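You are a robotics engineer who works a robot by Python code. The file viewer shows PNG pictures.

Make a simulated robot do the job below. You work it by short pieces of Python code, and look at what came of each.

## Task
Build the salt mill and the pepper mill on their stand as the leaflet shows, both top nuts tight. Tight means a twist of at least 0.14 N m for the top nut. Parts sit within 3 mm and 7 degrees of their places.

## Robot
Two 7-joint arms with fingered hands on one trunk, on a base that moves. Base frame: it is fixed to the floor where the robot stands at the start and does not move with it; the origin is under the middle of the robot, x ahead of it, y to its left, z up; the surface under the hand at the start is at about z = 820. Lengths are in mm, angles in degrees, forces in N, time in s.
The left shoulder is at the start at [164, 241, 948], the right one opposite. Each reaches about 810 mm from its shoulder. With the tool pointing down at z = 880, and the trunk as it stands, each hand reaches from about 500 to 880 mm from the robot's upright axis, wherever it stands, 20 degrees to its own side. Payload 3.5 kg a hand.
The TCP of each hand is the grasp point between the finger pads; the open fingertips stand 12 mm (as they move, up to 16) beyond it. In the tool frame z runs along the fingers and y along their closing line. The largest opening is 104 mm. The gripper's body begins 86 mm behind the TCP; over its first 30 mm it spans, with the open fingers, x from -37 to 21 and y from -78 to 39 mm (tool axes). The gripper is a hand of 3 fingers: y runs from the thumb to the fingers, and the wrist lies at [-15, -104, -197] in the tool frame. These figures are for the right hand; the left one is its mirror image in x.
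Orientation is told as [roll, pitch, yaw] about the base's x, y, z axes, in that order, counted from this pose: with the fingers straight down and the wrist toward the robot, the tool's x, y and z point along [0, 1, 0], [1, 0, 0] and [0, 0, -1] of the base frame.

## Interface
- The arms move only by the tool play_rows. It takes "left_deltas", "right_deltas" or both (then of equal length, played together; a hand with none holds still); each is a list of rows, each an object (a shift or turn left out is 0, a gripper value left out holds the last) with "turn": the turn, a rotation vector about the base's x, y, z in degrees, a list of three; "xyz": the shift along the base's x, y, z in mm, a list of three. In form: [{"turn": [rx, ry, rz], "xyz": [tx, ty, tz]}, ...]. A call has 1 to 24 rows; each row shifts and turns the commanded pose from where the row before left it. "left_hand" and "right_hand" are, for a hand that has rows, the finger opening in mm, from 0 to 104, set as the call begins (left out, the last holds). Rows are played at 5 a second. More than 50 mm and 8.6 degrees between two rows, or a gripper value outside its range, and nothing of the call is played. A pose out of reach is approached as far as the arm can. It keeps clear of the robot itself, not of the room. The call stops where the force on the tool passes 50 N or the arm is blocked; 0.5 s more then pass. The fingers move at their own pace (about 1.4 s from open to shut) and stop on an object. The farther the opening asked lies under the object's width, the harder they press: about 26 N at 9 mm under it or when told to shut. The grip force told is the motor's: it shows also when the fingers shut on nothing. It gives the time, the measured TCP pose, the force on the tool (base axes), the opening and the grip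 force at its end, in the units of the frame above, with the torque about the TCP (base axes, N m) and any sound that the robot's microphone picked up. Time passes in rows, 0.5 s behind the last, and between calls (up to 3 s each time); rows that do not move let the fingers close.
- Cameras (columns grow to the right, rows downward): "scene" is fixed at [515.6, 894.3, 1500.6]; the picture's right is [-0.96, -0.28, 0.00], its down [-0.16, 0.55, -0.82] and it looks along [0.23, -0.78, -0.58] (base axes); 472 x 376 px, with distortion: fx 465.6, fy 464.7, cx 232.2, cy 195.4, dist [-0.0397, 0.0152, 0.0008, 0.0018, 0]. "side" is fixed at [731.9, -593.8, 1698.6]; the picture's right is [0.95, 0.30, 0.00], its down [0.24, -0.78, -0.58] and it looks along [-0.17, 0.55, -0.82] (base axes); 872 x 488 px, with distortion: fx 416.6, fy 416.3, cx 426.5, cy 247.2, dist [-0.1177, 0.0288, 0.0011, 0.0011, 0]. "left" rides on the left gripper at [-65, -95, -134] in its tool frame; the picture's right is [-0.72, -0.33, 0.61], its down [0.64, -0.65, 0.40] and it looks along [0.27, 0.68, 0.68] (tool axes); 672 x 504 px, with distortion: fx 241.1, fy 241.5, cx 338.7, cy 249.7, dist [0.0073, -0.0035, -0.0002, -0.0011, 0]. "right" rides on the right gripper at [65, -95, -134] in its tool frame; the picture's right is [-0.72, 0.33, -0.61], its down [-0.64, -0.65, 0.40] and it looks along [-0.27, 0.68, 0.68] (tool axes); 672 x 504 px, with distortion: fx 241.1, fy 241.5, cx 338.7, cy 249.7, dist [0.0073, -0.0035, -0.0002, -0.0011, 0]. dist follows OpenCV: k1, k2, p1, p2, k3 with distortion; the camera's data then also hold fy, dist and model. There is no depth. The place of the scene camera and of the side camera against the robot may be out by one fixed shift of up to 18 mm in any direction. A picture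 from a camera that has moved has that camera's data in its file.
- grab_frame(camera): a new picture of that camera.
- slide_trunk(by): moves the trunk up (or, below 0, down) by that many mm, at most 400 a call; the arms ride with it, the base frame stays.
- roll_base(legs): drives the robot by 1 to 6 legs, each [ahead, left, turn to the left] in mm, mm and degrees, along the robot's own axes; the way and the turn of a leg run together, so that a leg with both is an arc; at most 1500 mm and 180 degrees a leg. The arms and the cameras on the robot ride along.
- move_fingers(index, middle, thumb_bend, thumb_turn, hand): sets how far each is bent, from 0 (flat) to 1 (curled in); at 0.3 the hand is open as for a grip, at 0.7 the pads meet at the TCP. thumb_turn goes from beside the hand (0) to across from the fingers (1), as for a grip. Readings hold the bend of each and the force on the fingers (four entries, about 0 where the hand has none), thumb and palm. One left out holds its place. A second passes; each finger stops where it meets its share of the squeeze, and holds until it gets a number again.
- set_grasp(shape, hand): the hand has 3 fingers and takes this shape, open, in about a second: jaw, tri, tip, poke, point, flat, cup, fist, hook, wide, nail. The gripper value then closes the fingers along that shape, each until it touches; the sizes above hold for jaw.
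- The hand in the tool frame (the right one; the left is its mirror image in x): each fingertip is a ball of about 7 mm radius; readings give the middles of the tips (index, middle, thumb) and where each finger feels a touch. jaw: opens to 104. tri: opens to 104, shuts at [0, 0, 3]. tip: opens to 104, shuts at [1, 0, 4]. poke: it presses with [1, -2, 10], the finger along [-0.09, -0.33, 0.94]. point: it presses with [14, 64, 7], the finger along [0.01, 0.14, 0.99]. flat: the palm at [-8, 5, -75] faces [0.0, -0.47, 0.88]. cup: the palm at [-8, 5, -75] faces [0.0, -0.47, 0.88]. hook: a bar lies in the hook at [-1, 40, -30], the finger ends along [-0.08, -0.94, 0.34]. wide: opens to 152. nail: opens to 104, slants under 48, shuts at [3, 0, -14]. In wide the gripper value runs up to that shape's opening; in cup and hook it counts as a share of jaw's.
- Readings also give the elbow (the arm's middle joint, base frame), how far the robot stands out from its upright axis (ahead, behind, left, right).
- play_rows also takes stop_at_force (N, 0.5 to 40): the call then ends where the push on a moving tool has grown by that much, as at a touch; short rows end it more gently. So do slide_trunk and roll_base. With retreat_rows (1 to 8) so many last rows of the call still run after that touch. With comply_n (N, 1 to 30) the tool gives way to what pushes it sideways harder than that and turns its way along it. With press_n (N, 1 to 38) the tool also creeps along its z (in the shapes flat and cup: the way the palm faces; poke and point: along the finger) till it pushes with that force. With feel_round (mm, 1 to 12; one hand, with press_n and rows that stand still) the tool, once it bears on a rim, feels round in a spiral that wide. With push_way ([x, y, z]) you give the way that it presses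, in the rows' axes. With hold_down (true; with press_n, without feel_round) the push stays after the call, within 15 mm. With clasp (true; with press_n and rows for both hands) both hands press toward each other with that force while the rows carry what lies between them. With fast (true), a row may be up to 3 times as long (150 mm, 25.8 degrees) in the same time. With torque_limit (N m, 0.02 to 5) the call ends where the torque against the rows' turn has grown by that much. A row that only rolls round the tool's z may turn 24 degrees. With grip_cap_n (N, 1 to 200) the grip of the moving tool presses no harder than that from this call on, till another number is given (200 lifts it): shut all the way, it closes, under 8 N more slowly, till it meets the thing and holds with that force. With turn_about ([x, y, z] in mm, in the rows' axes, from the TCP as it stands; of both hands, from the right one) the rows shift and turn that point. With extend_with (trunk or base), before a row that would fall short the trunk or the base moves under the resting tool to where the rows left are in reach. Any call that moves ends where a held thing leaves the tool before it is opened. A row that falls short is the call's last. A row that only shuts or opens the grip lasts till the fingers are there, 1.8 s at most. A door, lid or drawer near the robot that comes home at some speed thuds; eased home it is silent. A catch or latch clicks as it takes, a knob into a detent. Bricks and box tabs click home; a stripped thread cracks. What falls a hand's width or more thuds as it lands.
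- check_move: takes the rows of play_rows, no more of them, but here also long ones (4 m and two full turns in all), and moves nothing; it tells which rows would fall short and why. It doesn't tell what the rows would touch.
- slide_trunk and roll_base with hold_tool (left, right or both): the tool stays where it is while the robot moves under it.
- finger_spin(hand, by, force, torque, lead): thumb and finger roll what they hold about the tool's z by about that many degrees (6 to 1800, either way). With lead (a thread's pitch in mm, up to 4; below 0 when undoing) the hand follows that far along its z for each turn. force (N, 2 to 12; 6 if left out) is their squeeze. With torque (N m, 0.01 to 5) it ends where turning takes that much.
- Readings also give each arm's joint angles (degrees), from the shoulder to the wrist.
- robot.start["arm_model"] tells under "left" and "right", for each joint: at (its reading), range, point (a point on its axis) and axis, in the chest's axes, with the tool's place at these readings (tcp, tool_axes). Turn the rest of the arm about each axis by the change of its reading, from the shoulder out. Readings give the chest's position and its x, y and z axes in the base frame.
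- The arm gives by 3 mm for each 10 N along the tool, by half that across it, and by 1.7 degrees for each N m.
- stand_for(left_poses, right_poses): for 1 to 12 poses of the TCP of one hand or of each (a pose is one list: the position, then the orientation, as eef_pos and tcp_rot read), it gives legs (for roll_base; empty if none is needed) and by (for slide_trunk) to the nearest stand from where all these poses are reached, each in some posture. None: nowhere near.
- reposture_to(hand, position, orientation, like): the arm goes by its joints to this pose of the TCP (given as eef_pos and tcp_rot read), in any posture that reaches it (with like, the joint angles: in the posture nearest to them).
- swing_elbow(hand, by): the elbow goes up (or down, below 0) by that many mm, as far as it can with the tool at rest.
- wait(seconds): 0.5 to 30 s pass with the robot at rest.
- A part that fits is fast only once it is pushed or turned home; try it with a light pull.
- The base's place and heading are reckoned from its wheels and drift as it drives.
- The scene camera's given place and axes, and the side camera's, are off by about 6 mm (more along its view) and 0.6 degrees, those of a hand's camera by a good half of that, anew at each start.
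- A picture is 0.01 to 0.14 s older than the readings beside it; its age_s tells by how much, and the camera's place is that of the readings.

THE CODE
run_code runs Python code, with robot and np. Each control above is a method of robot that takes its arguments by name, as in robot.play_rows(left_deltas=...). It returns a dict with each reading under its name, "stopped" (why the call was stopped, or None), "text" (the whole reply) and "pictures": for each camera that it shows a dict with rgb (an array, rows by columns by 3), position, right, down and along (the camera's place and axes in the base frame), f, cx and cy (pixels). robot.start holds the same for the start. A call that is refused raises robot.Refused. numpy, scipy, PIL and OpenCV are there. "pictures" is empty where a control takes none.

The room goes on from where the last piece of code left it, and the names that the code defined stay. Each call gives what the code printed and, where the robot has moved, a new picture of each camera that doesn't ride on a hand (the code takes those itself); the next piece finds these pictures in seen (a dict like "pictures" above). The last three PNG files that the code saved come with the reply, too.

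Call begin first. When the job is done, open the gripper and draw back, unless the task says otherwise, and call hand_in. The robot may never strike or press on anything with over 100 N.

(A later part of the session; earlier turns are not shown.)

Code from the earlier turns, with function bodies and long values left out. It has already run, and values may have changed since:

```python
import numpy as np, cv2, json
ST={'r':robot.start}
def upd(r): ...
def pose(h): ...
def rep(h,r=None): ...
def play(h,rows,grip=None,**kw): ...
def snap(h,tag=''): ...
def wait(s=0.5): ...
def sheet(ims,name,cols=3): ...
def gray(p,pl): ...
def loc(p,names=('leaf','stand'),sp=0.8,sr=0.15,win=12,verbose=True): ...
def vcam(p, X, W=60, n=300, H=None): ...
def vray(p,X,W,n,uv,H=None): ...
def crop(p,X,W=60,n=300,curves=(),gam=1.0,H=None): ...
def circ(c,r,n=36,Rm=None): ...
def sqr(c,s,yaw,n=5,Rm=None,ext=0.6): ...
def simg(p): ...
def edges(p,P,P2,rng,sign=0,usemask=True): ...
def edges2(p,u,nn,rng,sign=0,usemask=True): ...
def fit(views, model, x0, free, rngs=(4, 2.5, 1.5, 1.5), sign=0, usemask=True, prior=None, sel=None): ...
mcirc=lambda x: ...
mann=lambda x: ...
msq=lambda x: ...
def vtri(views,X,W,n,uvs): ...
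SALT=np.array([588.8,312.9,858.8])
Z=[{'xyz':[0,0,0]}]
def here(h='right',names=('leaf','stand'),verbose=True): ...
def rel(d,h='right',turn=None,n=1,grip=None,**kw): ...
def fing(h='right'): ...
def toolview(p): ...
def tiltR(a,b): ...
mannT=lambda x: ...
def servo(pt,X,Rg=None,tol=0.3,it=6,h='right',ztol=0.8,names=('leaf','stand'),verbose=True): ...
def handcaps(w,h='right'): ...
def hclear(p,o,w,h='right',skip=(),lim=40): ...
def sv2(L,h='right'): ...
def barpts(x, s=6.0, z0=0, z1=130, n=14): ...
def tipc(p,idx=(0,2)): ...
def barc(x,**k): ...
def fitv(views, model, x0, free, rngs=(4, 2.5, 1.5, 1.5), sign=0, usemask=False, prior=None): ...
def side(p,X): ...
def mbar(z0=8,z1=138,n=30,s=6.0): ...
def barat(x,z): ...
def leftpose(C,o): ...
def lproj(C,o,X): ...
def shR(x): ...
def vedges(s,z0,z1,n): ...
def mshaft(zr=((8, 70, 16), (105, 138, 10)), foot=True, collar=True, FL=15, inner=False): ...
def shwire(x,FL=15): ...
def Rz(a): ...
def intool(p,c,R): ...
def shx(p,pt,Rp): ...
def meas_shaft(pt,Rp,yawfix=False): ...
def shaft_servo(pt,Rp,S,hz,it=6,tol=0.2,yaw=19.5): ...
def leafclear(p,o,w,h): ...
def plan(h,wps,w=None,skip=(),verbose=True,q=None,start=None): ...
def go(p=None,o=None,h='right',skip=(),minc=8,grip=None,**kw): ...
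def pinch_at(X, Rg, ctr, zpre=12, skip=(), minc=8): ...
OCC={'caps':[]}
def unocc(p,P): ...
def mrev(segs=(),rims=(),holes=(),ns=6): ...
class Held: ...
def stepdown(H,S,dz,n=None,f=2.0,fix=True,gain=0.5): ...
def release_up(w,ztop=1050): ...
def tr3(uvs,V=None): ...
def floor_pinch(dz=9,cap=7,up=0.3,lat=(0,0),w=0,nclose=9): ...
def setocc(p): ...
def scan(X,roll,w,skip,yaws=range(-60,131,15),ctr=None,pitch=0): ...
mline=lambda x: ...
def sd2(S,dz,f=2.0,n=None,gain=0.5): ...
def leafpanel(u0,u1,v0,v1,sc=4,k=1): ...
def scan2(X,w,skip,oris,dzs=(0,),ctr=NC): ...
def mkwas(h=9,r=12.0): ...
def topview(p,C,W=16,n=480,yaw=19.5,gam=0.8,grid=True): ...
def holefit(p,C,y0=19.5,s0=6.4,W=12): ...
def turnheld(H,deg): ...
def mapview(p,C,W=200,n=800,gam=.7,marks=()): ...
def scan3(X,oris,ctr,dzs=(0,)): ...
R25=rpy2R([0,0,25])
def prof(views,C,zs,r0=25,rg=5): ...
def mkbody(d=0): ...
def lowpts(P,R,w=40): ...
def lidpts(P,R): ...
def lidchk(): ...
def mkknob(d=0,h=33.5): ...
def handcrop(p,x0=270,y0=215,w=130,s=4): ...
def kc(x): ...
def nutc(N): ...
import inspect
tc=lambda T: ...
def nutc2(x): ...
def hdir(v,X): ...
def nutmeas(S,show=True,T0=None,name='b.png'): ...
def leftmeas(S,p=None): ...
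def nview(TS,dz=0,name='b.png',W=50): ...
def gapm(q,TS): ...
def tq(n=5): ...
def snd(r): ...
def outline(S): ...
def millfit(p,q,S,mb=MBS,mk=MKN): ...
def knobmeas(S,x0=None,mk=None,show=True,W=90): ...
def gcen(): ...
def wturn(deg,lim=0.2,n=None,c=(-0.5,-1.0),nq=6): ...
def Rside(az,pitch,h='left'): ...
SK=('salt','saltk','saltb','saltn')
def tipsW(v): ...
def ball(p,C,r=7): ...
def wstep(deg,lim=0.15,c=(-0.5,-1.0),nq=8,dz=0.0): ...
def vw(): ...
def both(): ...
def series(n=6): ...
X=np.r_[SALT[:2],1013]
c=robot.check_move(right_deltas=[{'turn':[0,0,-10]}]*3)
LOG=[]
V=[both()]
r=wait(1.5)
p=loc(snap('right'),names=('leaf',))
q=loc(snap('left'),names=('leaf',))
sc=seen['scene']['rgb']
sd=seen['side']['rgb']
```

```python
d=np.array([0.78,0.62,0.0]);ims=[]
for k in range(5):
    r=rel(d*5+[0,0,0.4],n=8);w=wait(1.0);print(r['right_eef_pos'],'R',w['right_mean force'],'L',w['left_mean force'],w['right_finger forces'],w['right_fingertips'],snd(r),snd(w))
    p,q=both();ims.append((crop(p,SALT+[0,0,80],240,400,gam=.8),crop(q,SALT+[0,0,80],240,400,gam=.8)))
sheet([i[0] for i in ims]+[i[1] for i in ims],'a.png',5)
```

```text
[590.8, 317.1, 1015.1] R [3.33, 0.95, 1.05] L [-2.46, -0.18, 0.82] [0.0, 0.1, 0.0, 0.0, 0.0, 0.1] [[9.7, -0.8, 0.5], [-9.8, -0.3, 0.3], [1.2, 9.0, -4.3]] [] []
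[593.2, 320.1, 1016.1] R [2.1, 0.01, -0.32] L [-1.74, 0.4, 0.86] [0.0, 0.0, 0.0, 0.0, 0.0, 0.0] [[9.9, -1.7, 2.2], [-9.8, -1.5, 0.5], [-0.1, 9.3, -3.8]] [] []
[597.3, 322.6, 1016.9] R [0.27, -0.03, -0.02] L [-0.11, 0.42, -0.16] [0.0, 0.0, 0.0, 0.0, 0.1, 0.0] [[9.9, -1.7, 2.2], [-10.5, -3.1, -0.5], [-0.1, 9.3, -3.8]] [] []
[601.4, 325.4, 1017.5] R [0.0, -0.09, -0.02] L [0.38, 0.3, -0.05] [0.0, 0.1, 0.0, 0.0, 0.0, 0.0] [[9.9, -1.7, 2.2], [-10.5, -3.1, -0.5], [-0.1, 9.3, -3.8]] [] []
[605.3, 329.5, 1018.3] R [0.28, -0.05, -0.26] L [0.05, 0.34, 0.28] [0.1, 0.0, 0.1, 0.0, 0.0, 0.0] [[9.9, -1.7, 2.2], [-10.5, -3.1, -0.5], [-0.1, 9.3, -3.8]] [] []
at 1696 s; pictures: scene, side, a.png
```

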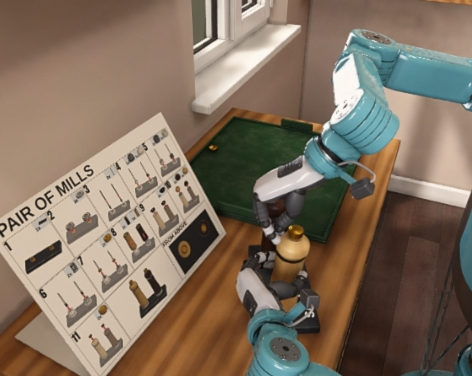

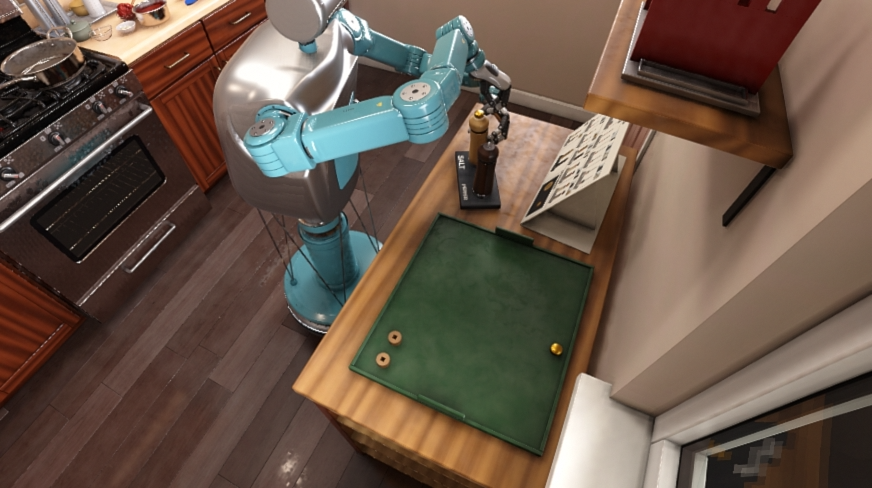

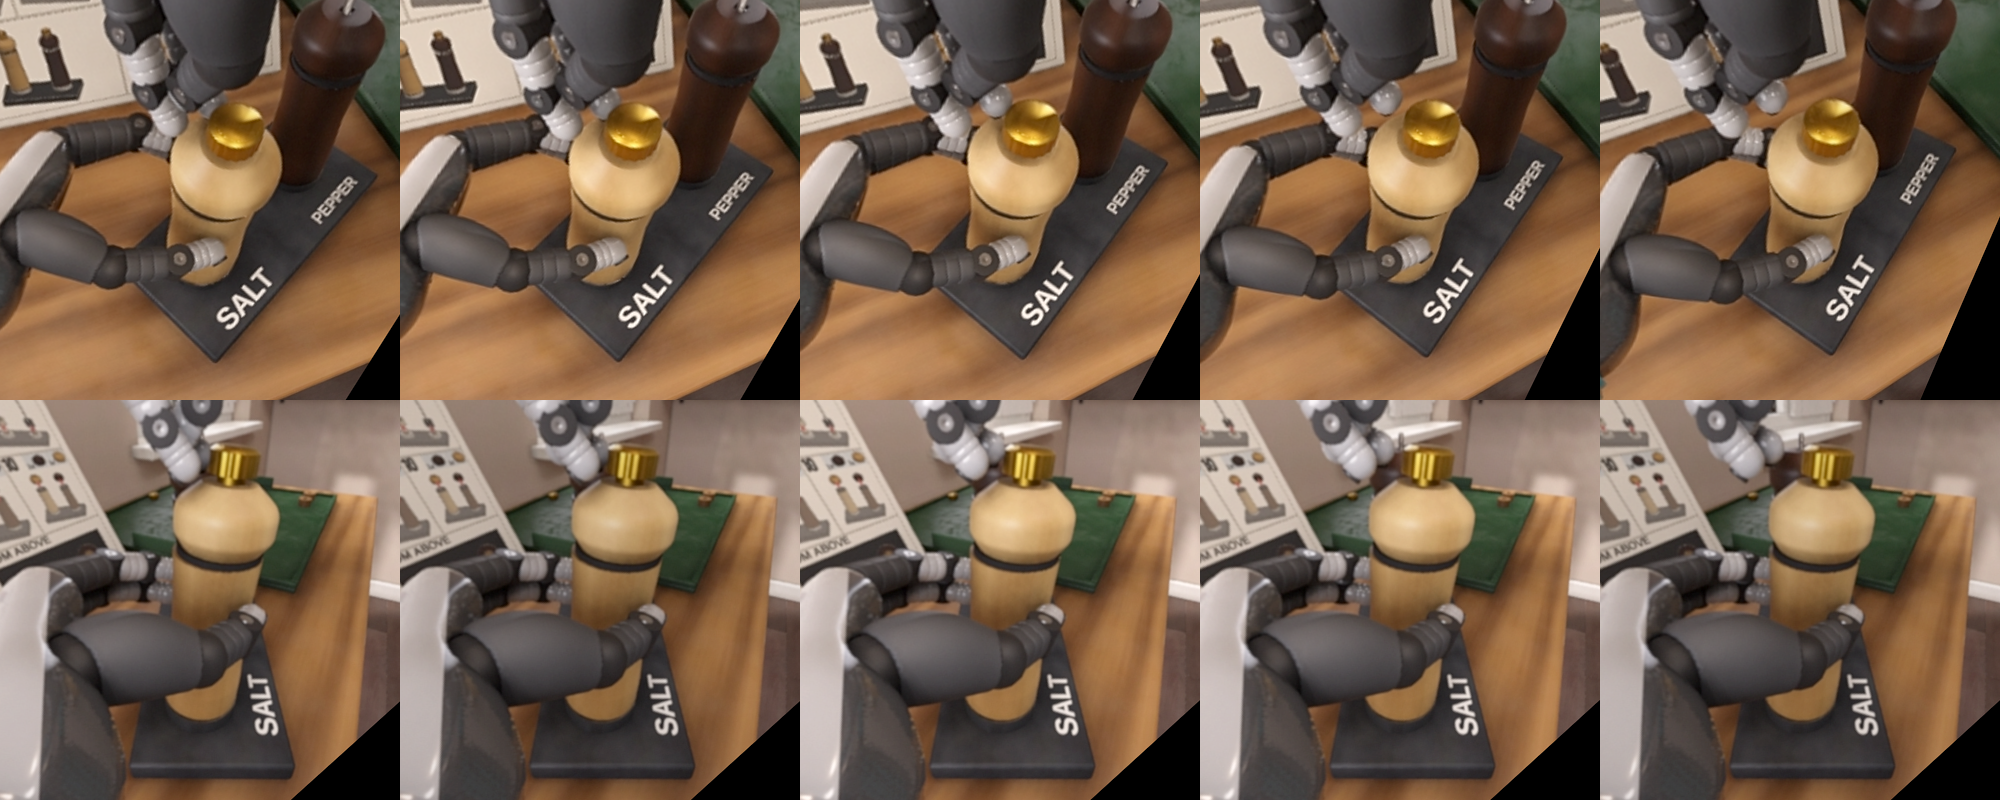

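```python
rel([0,0,45],n=6);play('right',Z*6,grip=40,grip_cap_n=10)
go([560,285,1085],R25,step=15,astep=4)
p,q=both()
def leftocc(q):
    # capsules of the left hand's fingers as occluders
    W_=lambda v:q['tv']+q['Rv']@np.array(v,float);w=ST['r']['left_grip_width']
    return [(W_(a),W_(b),r_+1.5) for a,b,r_ in handcaps(w,'left')[:7]]
def setocc2(p,q,left=True):
    setocc(p)
    if left: OCC['caps']=list(OCC['caps'])+leftocc(q)
setocc2(p,q)
MALL=mrev(segs=[(27.1,1,27.1,26,'lr'),(27.1,26,25.1,56,'lr'),(25.1,56,24.3,74,'lr'),(24.3,80,25.0,104,'lr'),(26.4,124,26.7,136,'lr'),(26.4,137,14.2,149,'l'),(11.9,154,11.9,163.5,'lr')],rims=[(27.1,0,'front','lr')])
x0=np.r_[SALT[:2],856,-4,-3,0]
xb,e,n=fitv([p,q],MALL,x0,[0,1,2,3,4],rngs=(10,6,4,2.5,1.5,1.5));print(xb,e,n,xb[:2]-SALT[:2])
sheet([crop(v,SALT+[0,0,80],240,900,[MALL(xb,v,xb)[0]],gam=.8) for v in (p,q)],'a.png',2)
```

```text
go right [560.5, 284.1, 1086.4] [0.1, -0.1, 25.1] F=[0.1, 0.1, 0.3] clr=35 elbow=[523.7, -47.2, 1246.3] w=39.7
[589.57 312.25 857.7   -6.65  -4.41   0.  ] 0.23 125 [ 0.77 -0.65]
at 1701 s; pictures: scene, side, a.png
```

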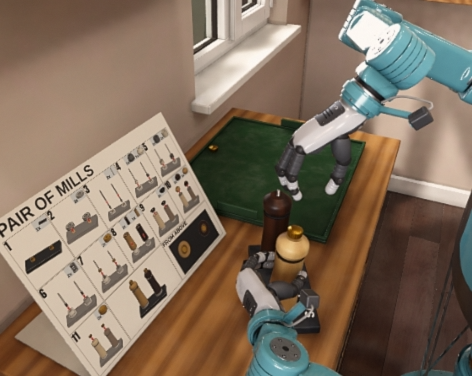

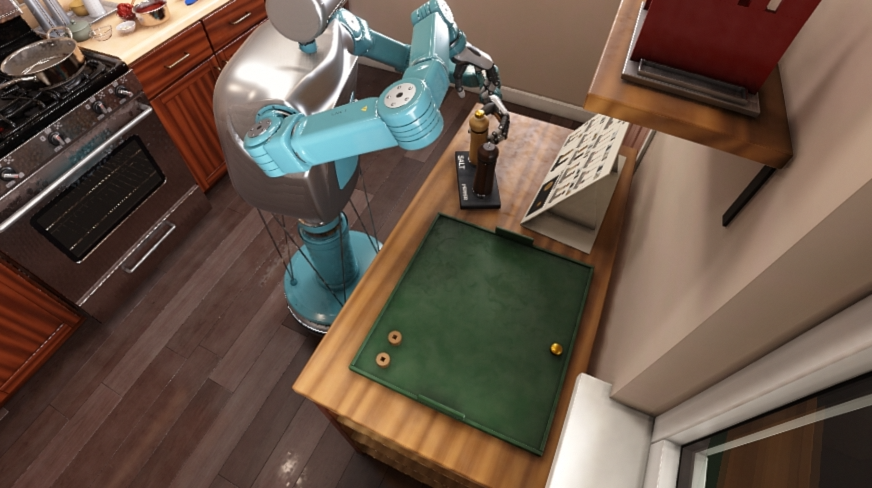

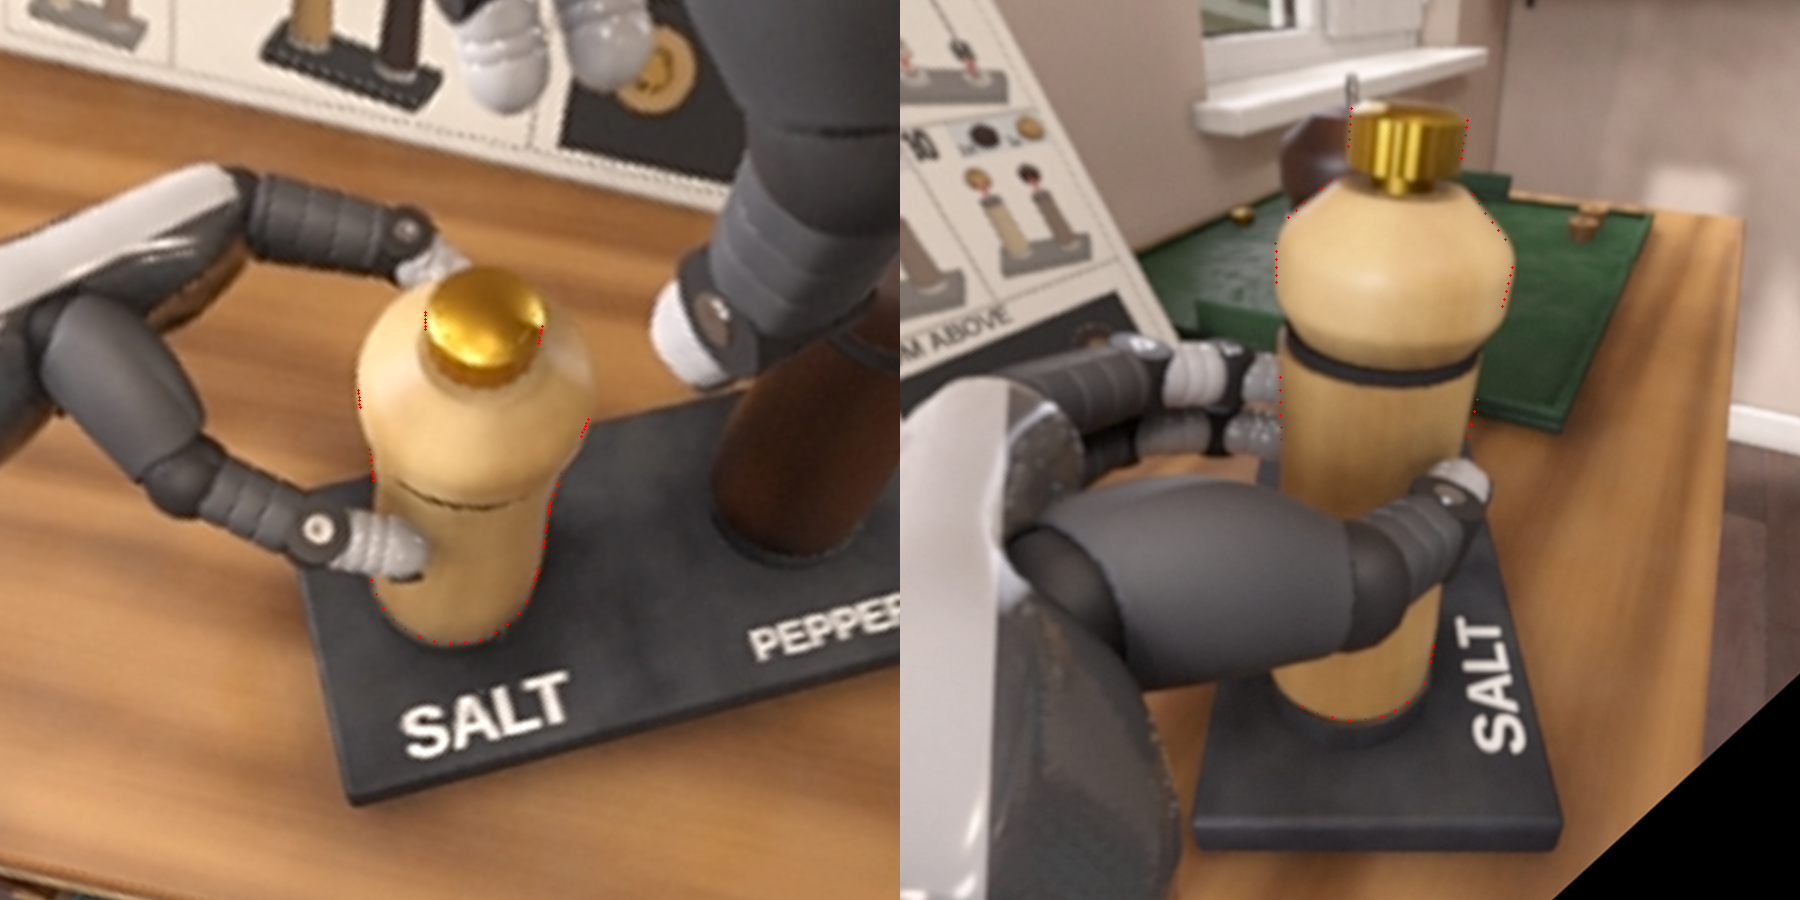

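```python
def upright(xb,S,gain=1.0):
    l=xb[3:5]/100;u=l/np.linalg.norm(l);piv=np.r_[S[:2]+26*u,843.1]
    rv=-np.degrees([-l[1],l[0],0])*gain;q=loc(snap('left'),verbose=False)
    r=play('left',[{'turn':(rv/8).tolist()}]*8,turn_about=(piv-q['tv']).tolist(),stop_at_force=3);print(r['stopped'],wait(1.0)['left_mean force'],snd(r))
def millall(S,x0,M=None,left=True,rngs=(6,4,2.5,1.5,1.5)):
    M=M or MALL;p,q=both();setocc2(p,q,left);x,e,n=fitv([p,q],M,x0,[0,1,2,3,4],rngs=rngs);print('mill',x,e,n,'foot d',x[:2]-S[:2],'top d',x[:2]+x[3:5]*1.6-S[:2]);return p,q,x
upright(xb,SALT,0.6)
p,q,xb=millall(SALT,np.r_[xb[:2],856,xb[3:5]*0.4,0])
upright(xb,SALT,0.9)
p,q,xb=millall(SALT,np.r_[SALT[:2],855,0,0,0]);fing('left')
sheet([crop(v,SALT+[0,0,80],240,900,[MALL(xb,v,xb)[0]],gam=.8) for v in (p,q)],'a.png',2)
```

```text
None [-0.28, 0.2, -1.3] []
mill [589.59 311.82 856.08  -1.93  -0.46   0.  ] 0.26 125 foot d [ 0.79 -1.08] top d [-2.3  -1.81]
None [-0.64, 0.49, 0.15] []
mill [589.57 311.92 855.74   0.    -0.78   0.  ] 0.25 124 foot d [ 0.77 -0.98] top d [ 0.77 -2.23]
w 44.3 gf 11.5 ff [5.8, 5.3, 0.0, 0.0, 11.5, 0.0] tips [[-7.2, 27.3, 3.5], [8.7, 28.3, 2.8], [-1.8, -33.0, 3.0]] ['left_touch: [[-7.7, 22.5, 3.9], [8.9, 23.1, 3.8], [-0.8, -26.8, 4.0]]']
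at 1707 s; pictures: scene, side, a.png
```

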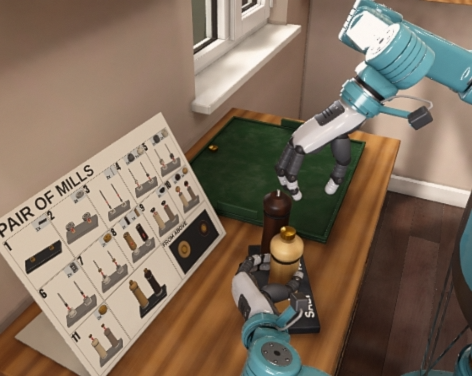

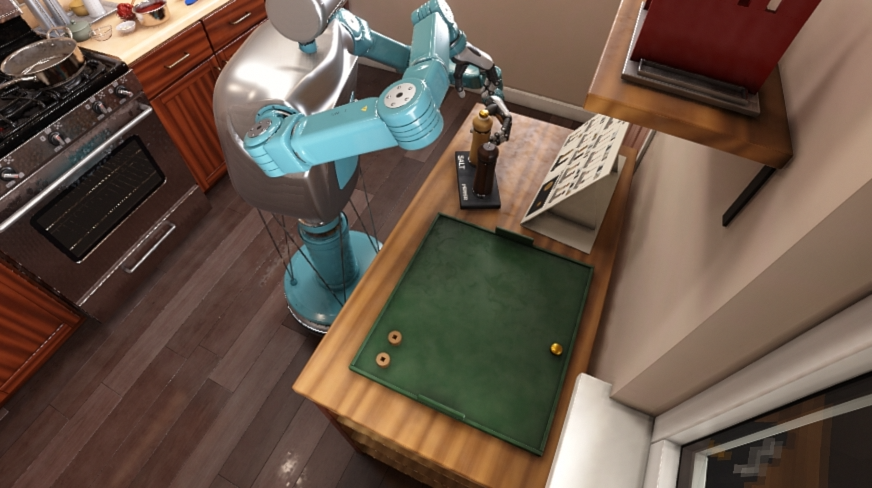

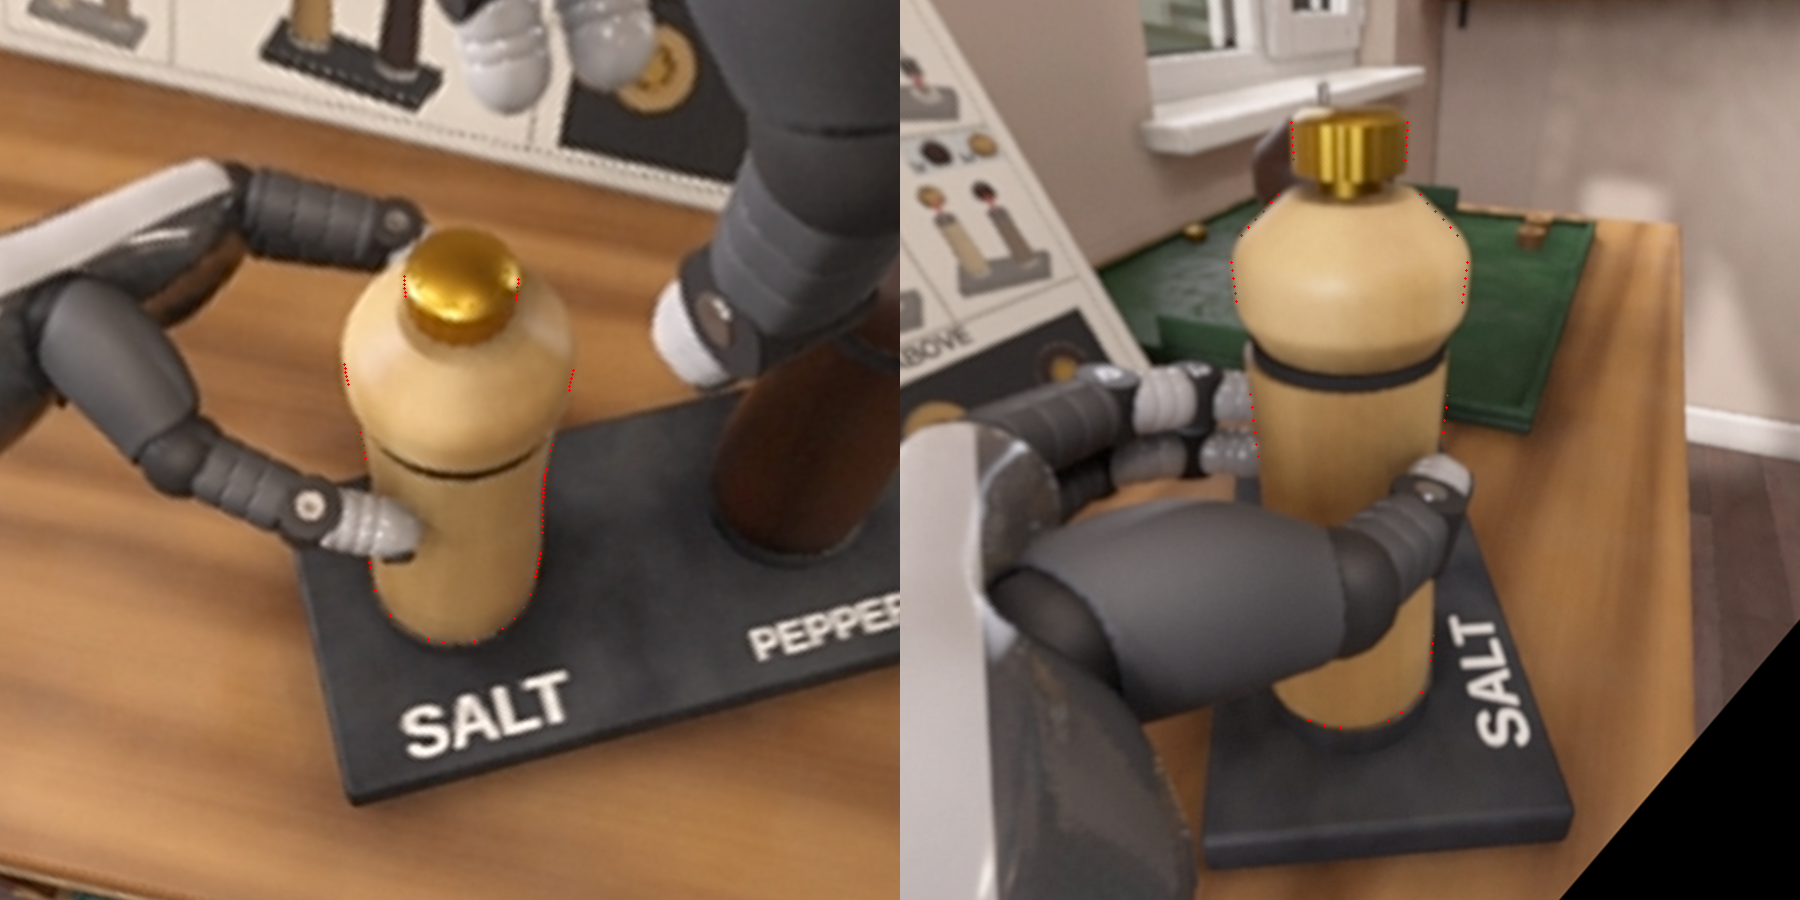

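```python
rel([0,0,-1],'left',n=2,stop_at_force=3)
r=play('left',Z*5,grip=0,grip_cap_n=3);print(snd(r))
r=play('left',Z*6,grip=62);fing('left');print(snd(r))
p,q,xb=millall(SALT,np.r_[SALT[:2],855,0,0,0])
p,q,xk=knobmeas(SALT,show=False)
sheet([crop(v,SALT+[0,0,z],W,640,gam=.7) for z,W in ((135,90),(0,100)) for v in (p,q)],'a.png',2)
```

```text
[]
w 61.9 gf 0.1 ff [0.0, 0.0, 0.0, 0.0, 0.1, 0.0] tips [[-8.7, 37.2, 4.4], [9.4, 38.3, 4.2], [0.3, -38.8, 2.6]] []
[]
mill [589.06 311.34 855.72  -0.36  -0.22   0.  ] 0.23 120 foot d [ 0.26 -1.56] top d [-0.32 -1.9 ]
knob d [-0.97 -1.15  0.79] 0.42 59 F [0.06, 0.13, 0.02]
at 1713 s; pictures: scene, side, a.png
```

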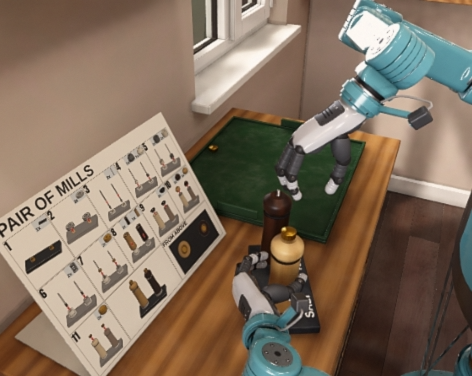

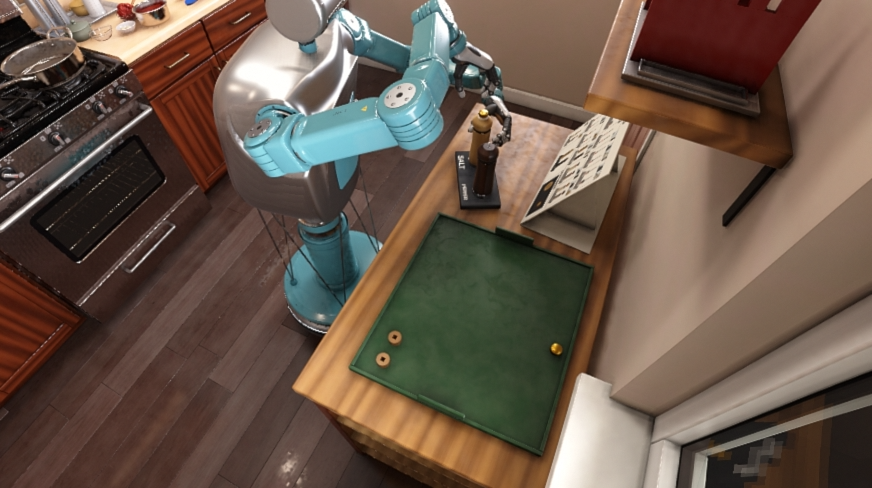

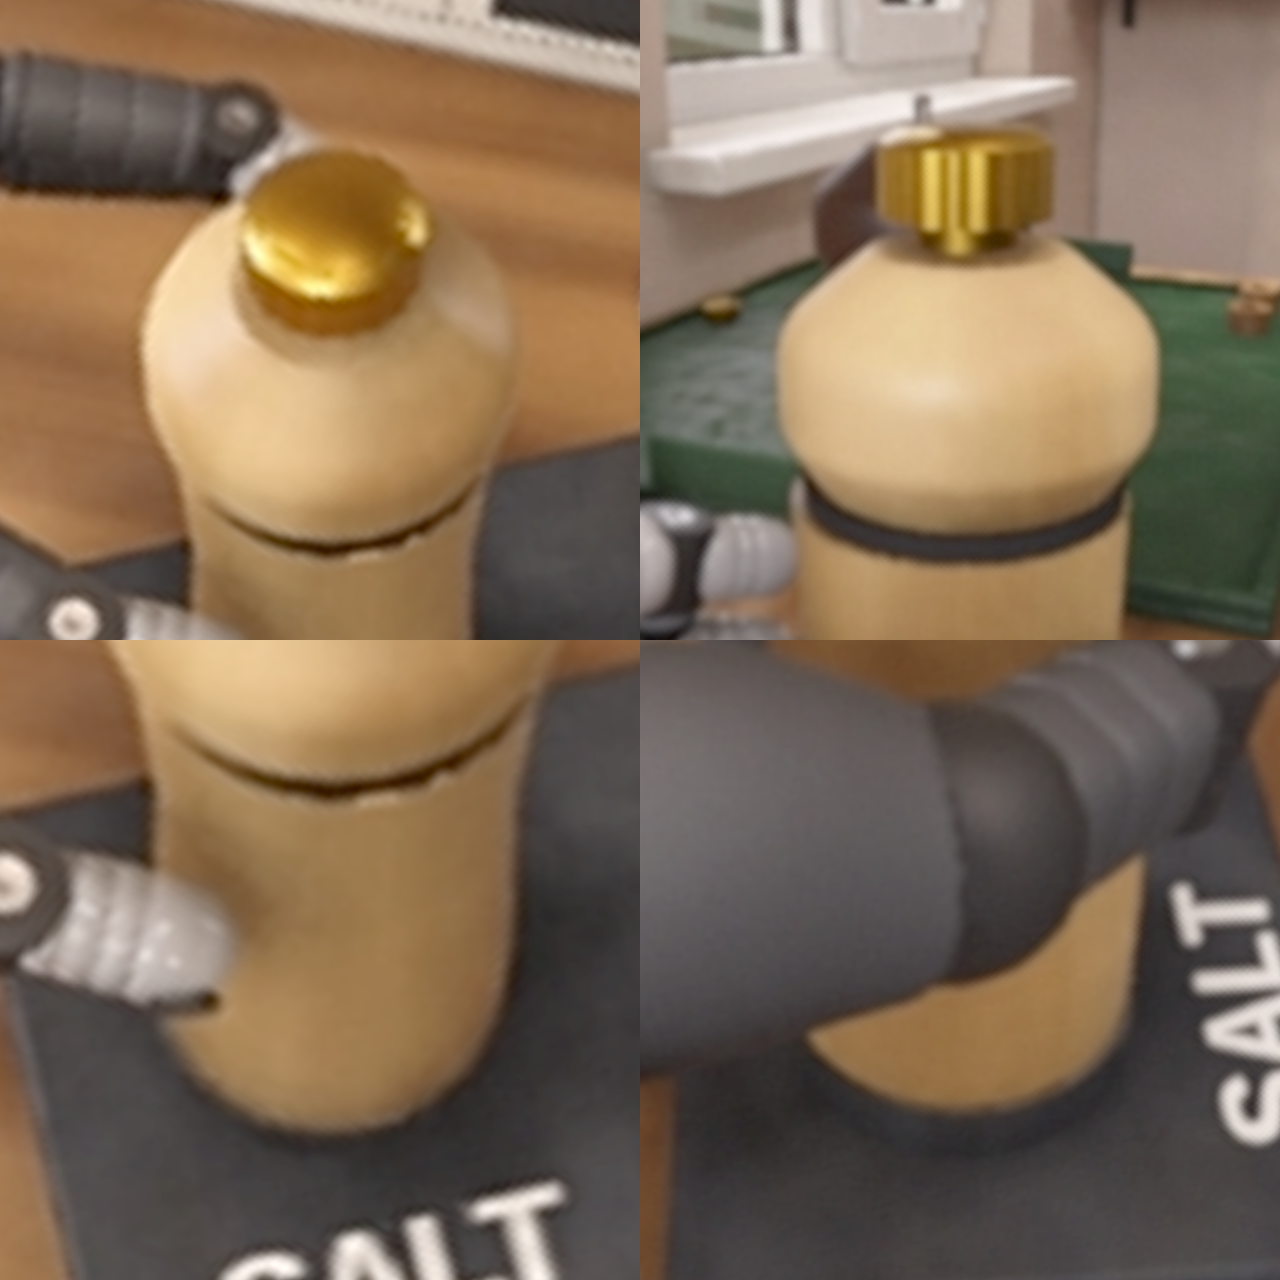

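```python
play('left',Z*4,grip=80)
Rl=pose('left')[1];rel(-75*Rl[:,2],'left',n=8,stop_at_force=2.5);rep('left')
upd(robot.set_grasp(shape='tip',hand='left'));fing('left')
RLK=Rside(-128,10);TL=np.array([0,-1.5,3.5])
KC=np.r_[SALT[:2]+[-0.3,-0.5],984.7]
PG=KC-RLK@TL;pre=PG-70*RLK[:,2]
print(plan('left',[(pre,RLK)],85,()));print(plan('left',[(PG,RLK)],85,SK,start=(pre,RLK)))
go(pre,RLK,h='left',step=15,astep=4,grip=84);fing('left')
p,q=both();q=here('left')
sheet([p['rgb'],q['rgb']],'a.png',2)
```

```text
t=1717.9 left pos=[620.4, 386.8, 952.0] rot=[-77.6, 2.4, -20.1] F=[-0.3, 0.0, 1.8] T=[-0.01, 0.04, 0.05] w=79.8 gf=0.0 stop=None
w 91.8 gf 0.1 ff [0.0, 0.1, 0.0, 0.1, 0.0, 0.0] tips [[-1.4, 57.7, 1.9], [8.6, -3.5, -45.0], [0.2, -60.2, 0.7]] []
 plan [634. 369. 997.] err 0 q [ 74.  23. -40.  39. 127. -98.  -5.] {}
(46, 0)
 plan [592. 314. 985.] err 0 q [ 61.  30. -39.  68. 128. -83.   4.] {}
(42, 0)
go left [634.4, 368.9, 998.2] [-79.9, -0.1, -38.0] F=[-0.7, 0.5, -0.7] clr=48 elbow=[399.6, 535.1, 1026.2] w=83.7
w 83.7 gf 0.0 ff [0.0, 0.0, 0.1, 0.1, 0.0, 0.0] tips [[-0.2, 49.5, 4.1], [9.1, -2.7, -47.0], [-0.3, -50.4, 3.2]] []
loc {'leaf': (56, 0.09), 'stand': (9, 0.09)} tcp [632.77 366.38 998.88] rpy [-79.9    0.01 -38.06] d [-1.36 -2.7   1.2 ]
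at 1721 s; pictures: scene, side, a.png
```

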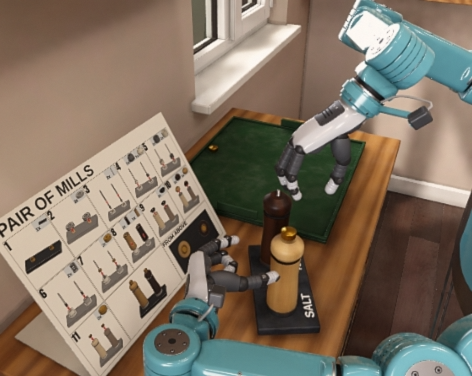

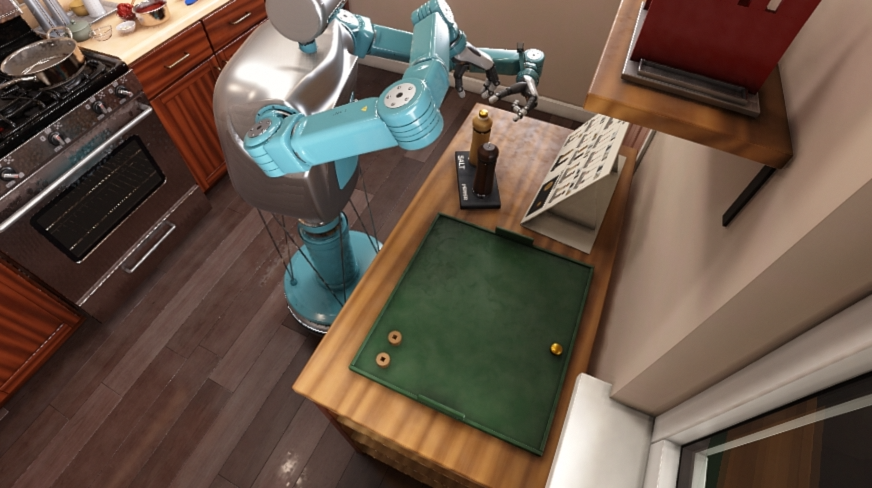

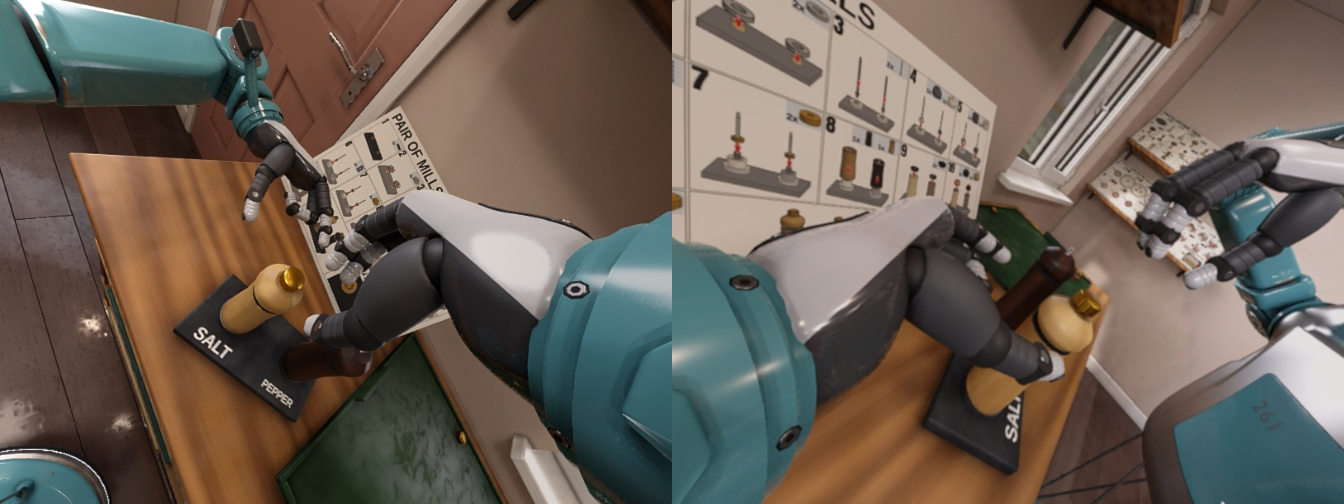

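```python
e=KC-(q['tv']+q['Rv']@TL)
rel(e-18*RLK[:,2],'left',n=10,stop_at_force=2.0);rep('left')
q=here('left');p=loc(snap('right'))
TW=tipsW(q)
sheet([crop(v,KC-20*RLK[:,2],130,800,[ball(v,t) for t in TW]+[circ(KC,26.5)],gam=.8) for v in (p,q)],'a.png',2)
```

```text
t=1723.7 left pos=[604.5, 331.5, 987.6] rot=[-79.9, 0.1, -37.8] F=[0.7, 0.3, -0.2] T=[0.0, 0.02, 0.01] w=83.7 gf=0.0 stop=None
loc {'leaf': (68, 0.1), 'stand': (10, 0.13)} tcp [603.11 328.6  988.35] rpy [-79.88   0.06 -38.04] d [-0.91 -2.95  0.65]
loc {'leaf': (16, 0.1), 'stand': (20, 0.08)} tcp [ 562.19  283.8  1086.04] rpy [ 0.06  0.07 24.99] d [ 1.1  -0.47 -0.9 ]
at 1724 s; pictures: scene, side, a.png
```

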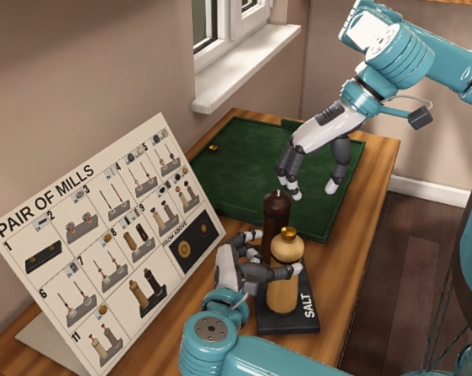

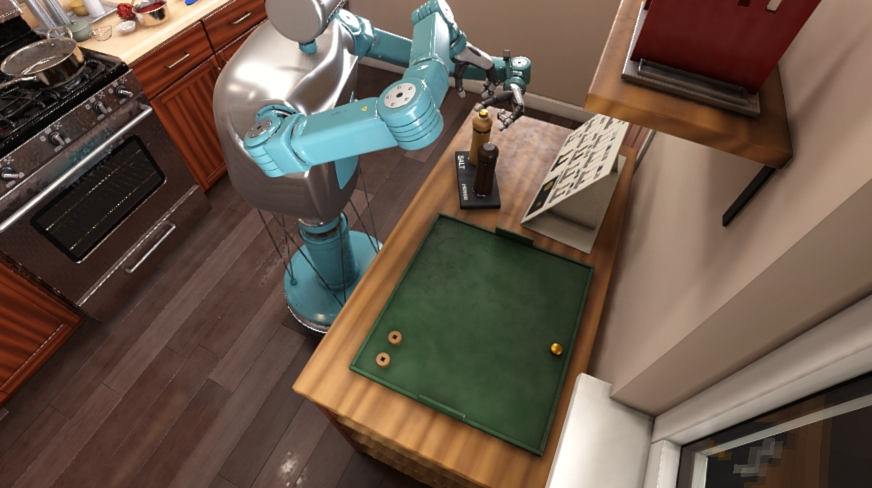

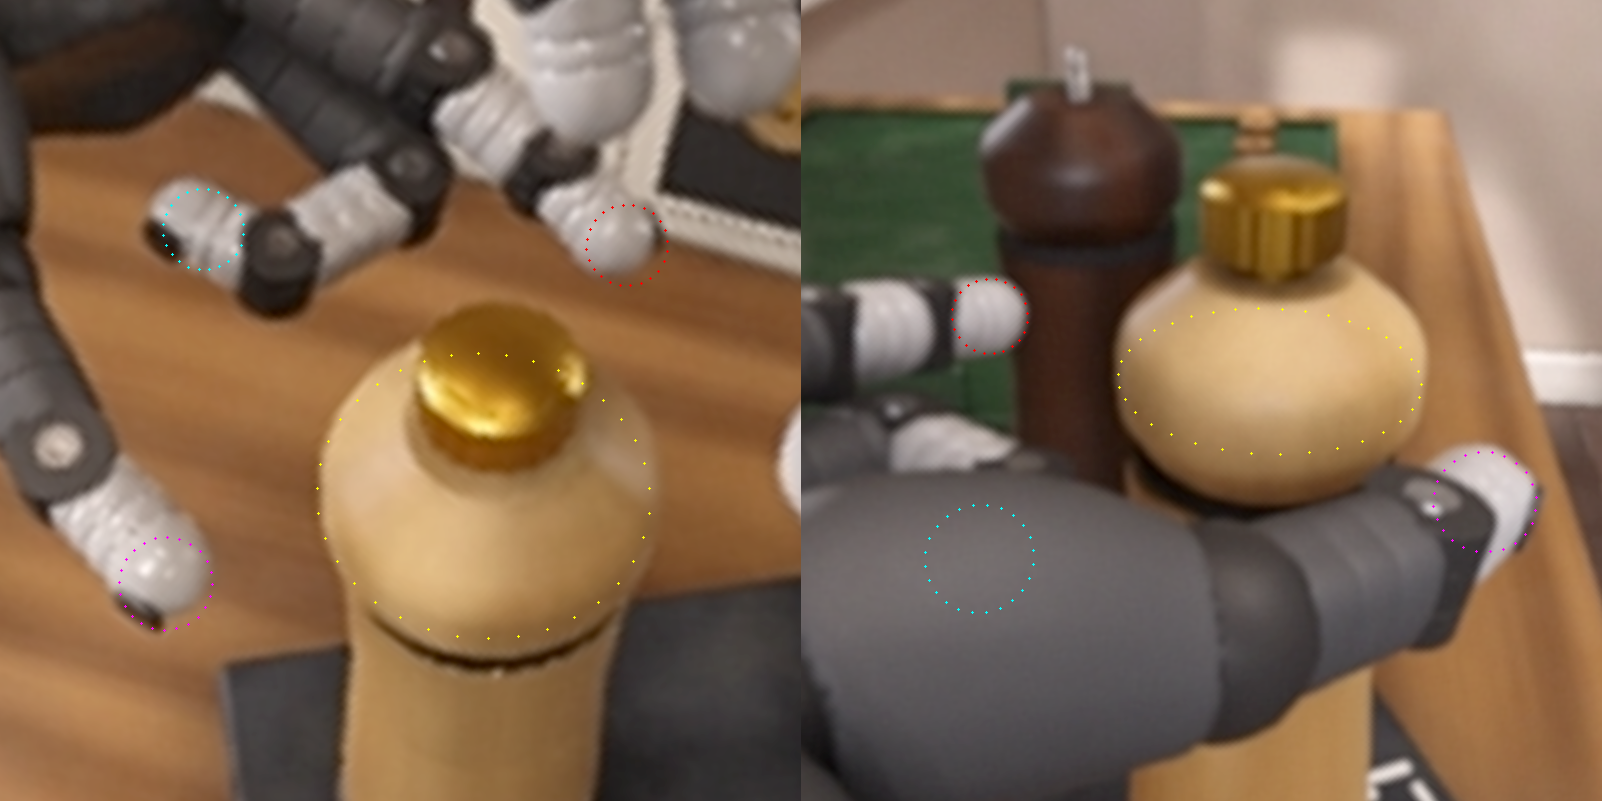

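```python
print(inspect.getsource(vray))
for uv in ((280,268),(405,188),(200,222)):
    d=vray(p,KC-20*RLK[:,2],130,800,uv);d=d[-1] if isinstance(d,tuple) else d
    d=np.array(d,float);print(d)
    o=q['Rv'].T@(p['position']-q['tv']);dl=q['Rv'].T@d;t=(9-o[0])/dl[0];K=o+t*dl
    Wd=KC+RLK@(K-TL);print(uv,'tool',K,'at full advance r',np.linalg.norm(Wd[:2]-KC[:2]),'z',Wd[2])
```

```text
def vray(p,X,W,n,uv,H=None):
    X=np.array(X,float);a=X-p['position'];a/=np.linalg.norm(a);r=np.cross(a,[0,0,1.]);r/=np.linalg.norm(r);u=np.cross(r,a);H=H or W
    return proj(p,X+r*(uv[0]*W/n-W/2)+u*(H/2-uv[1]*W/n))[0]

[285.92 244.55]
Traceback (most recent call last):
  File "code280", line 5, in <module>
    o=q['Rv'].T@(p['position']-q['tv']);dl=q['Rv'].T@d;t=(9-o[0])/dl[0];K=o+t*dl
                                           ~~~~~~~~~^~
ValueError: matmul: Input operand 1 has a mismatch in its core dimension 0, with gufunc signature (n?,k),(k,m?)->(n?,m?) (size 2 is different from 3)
at 1724 s; pictures: none, as the robot has not moved
```

```python
def vdir(p,X,W,n,uv):
    X=np.array(X,float);a=X-p['position'];a/=np.linalg.norm(a);r=np.cross(a,[0,0,1.]);r/=np.linalg.norm(r);u=np.cross(r,a)
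    d=X+r*(uv[0]*W/n-W/2)+u*(W/2-uv[1]*W/n)-p['position'];return d/np.linalg.norm(d)
for uv in ((280,268),(405,188),(200,222)):
    d=vdir(p,KC-20*RLK[:,2],130,800,uv)
    o=q['Rv'].T@(p['position']-q['tv']);dl=q['Rv'].T@d;t=(9-o[0])/dl[0];K=o+t*dl
    Wd=KC+RLK@(K-TL);print(uv,'tool',K,'at full advance r',np.linalg.norm(Wd[:2]-KC[:2]),'z',Wd[2])
```

```text
(280, 268) tool [  9.     2.85 -32.8 ] at full advance r 37.56121850113751 z 982.1395614977475
(405, 188) tool [  9.    31.3  -31.92] at full advance r 49.036419283731995 z 981.9879754941633
(200, 222) tool [  9.    -2.26 -48.47] at full advance r 52.74838884869396 z 984.8611715782711
at 1724 s; pictures: none, as the robot has not moved
```

```python
KC=np.r_[SALT[:2]+[-0.5,-1.0],984.5]
e=KC-(q['tv']+q['Rv']@TL)
rel(e*0.8,'left',n=8,stop_at_force=2.0);rep('left')
q=servo(TL,KC,RLK,tol=0.5,it=3,h='left',ztol=1.0)
play('left',Z*4,grip=66)
r=play('left',Z*12,grip=0,grip_cap_n=4);fing('left');print(wait(1.0)['left_mean force'])
p,q,xk=knobmeas(SALT,show=False)
r=play('left',Z*6,grip=0,grip_cap_n=12);fing('left')
r=play('left',Z*6,grip=0,grip_cap_n=20);fing('left');print(wait(1.0)['left_mean force'])
p,q,xk=knobmeas(SALT)
```

```text
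t=1726.2 left pos=[595.1, 319.0, 985.2] rot=[-79.9, 0.0, -37.8] F=[0.4, 0.1, -0.2] T=[0.01, 0.02, 0.0] w=83.7 gf=0.1 stop=None
  servo 0 err [-2.29 -3.09 -0.72] rot [-0.12  0.02  0.05]
  servo 1 err [ 0.18  0.58 -0.46] rot [-0.14  0.04  0.04]
  servo 2 err [ 0.14  0.58 -0.58] rot [-0.13  0.05  0.04]
  servo 3 err [ 0.36 -0.45 -0.52] rot [-0.11  0.03  0.06]
w 48.8 gf 4.1 ff [3.7, 0.0, 0.0, 0.0, 3.8, 0.1] tips [[0.8, 31.4, 4.2], [9.1, -3.0, -54.8], [-0.8, -33.6, 2.9]] ['left_touch: [[0.5, 26.1, 3.7], -, [0.1, -26.2, 3.5]]']
[0.13, 0.36, 0.48]
knob d [-1.05 -1.12  0.78] 0.28 42 F [-0.08, -0.14, -0.17]
w 46.0 gf 12.5 ff [12.0, 0.0, 0.0, 0.0, 12.0, 0.1] tips [[-0.7, 30.1, 3.7], [9.5, -3.5, -57.9], [0.1, -32.4, 2.8]] ['left_touch: [[-0.4, 26.6, 3.9], -, [0.5, -27.2, 3.4]]']
w 44.5 gf 19.9 ff [19.0, 0.1, 0.0, 0.1, 18.9, 0.1] tips [[-0.4, 28.9, 4.5], [9.5, -3.5, -57.9], [0.1, -32.4, 2.8]] ['left_touch: [[0.0, 25.5, 3.9], -, [0.6, -27.3, 3.1]]']
[0.49, -0.07, 0.56]
knob d [-0.97 -1.36  0.83] 0.25 43 F [0.08, 0.13, 0.1]
at 1742 s; pictures: scene, side, b.png
```

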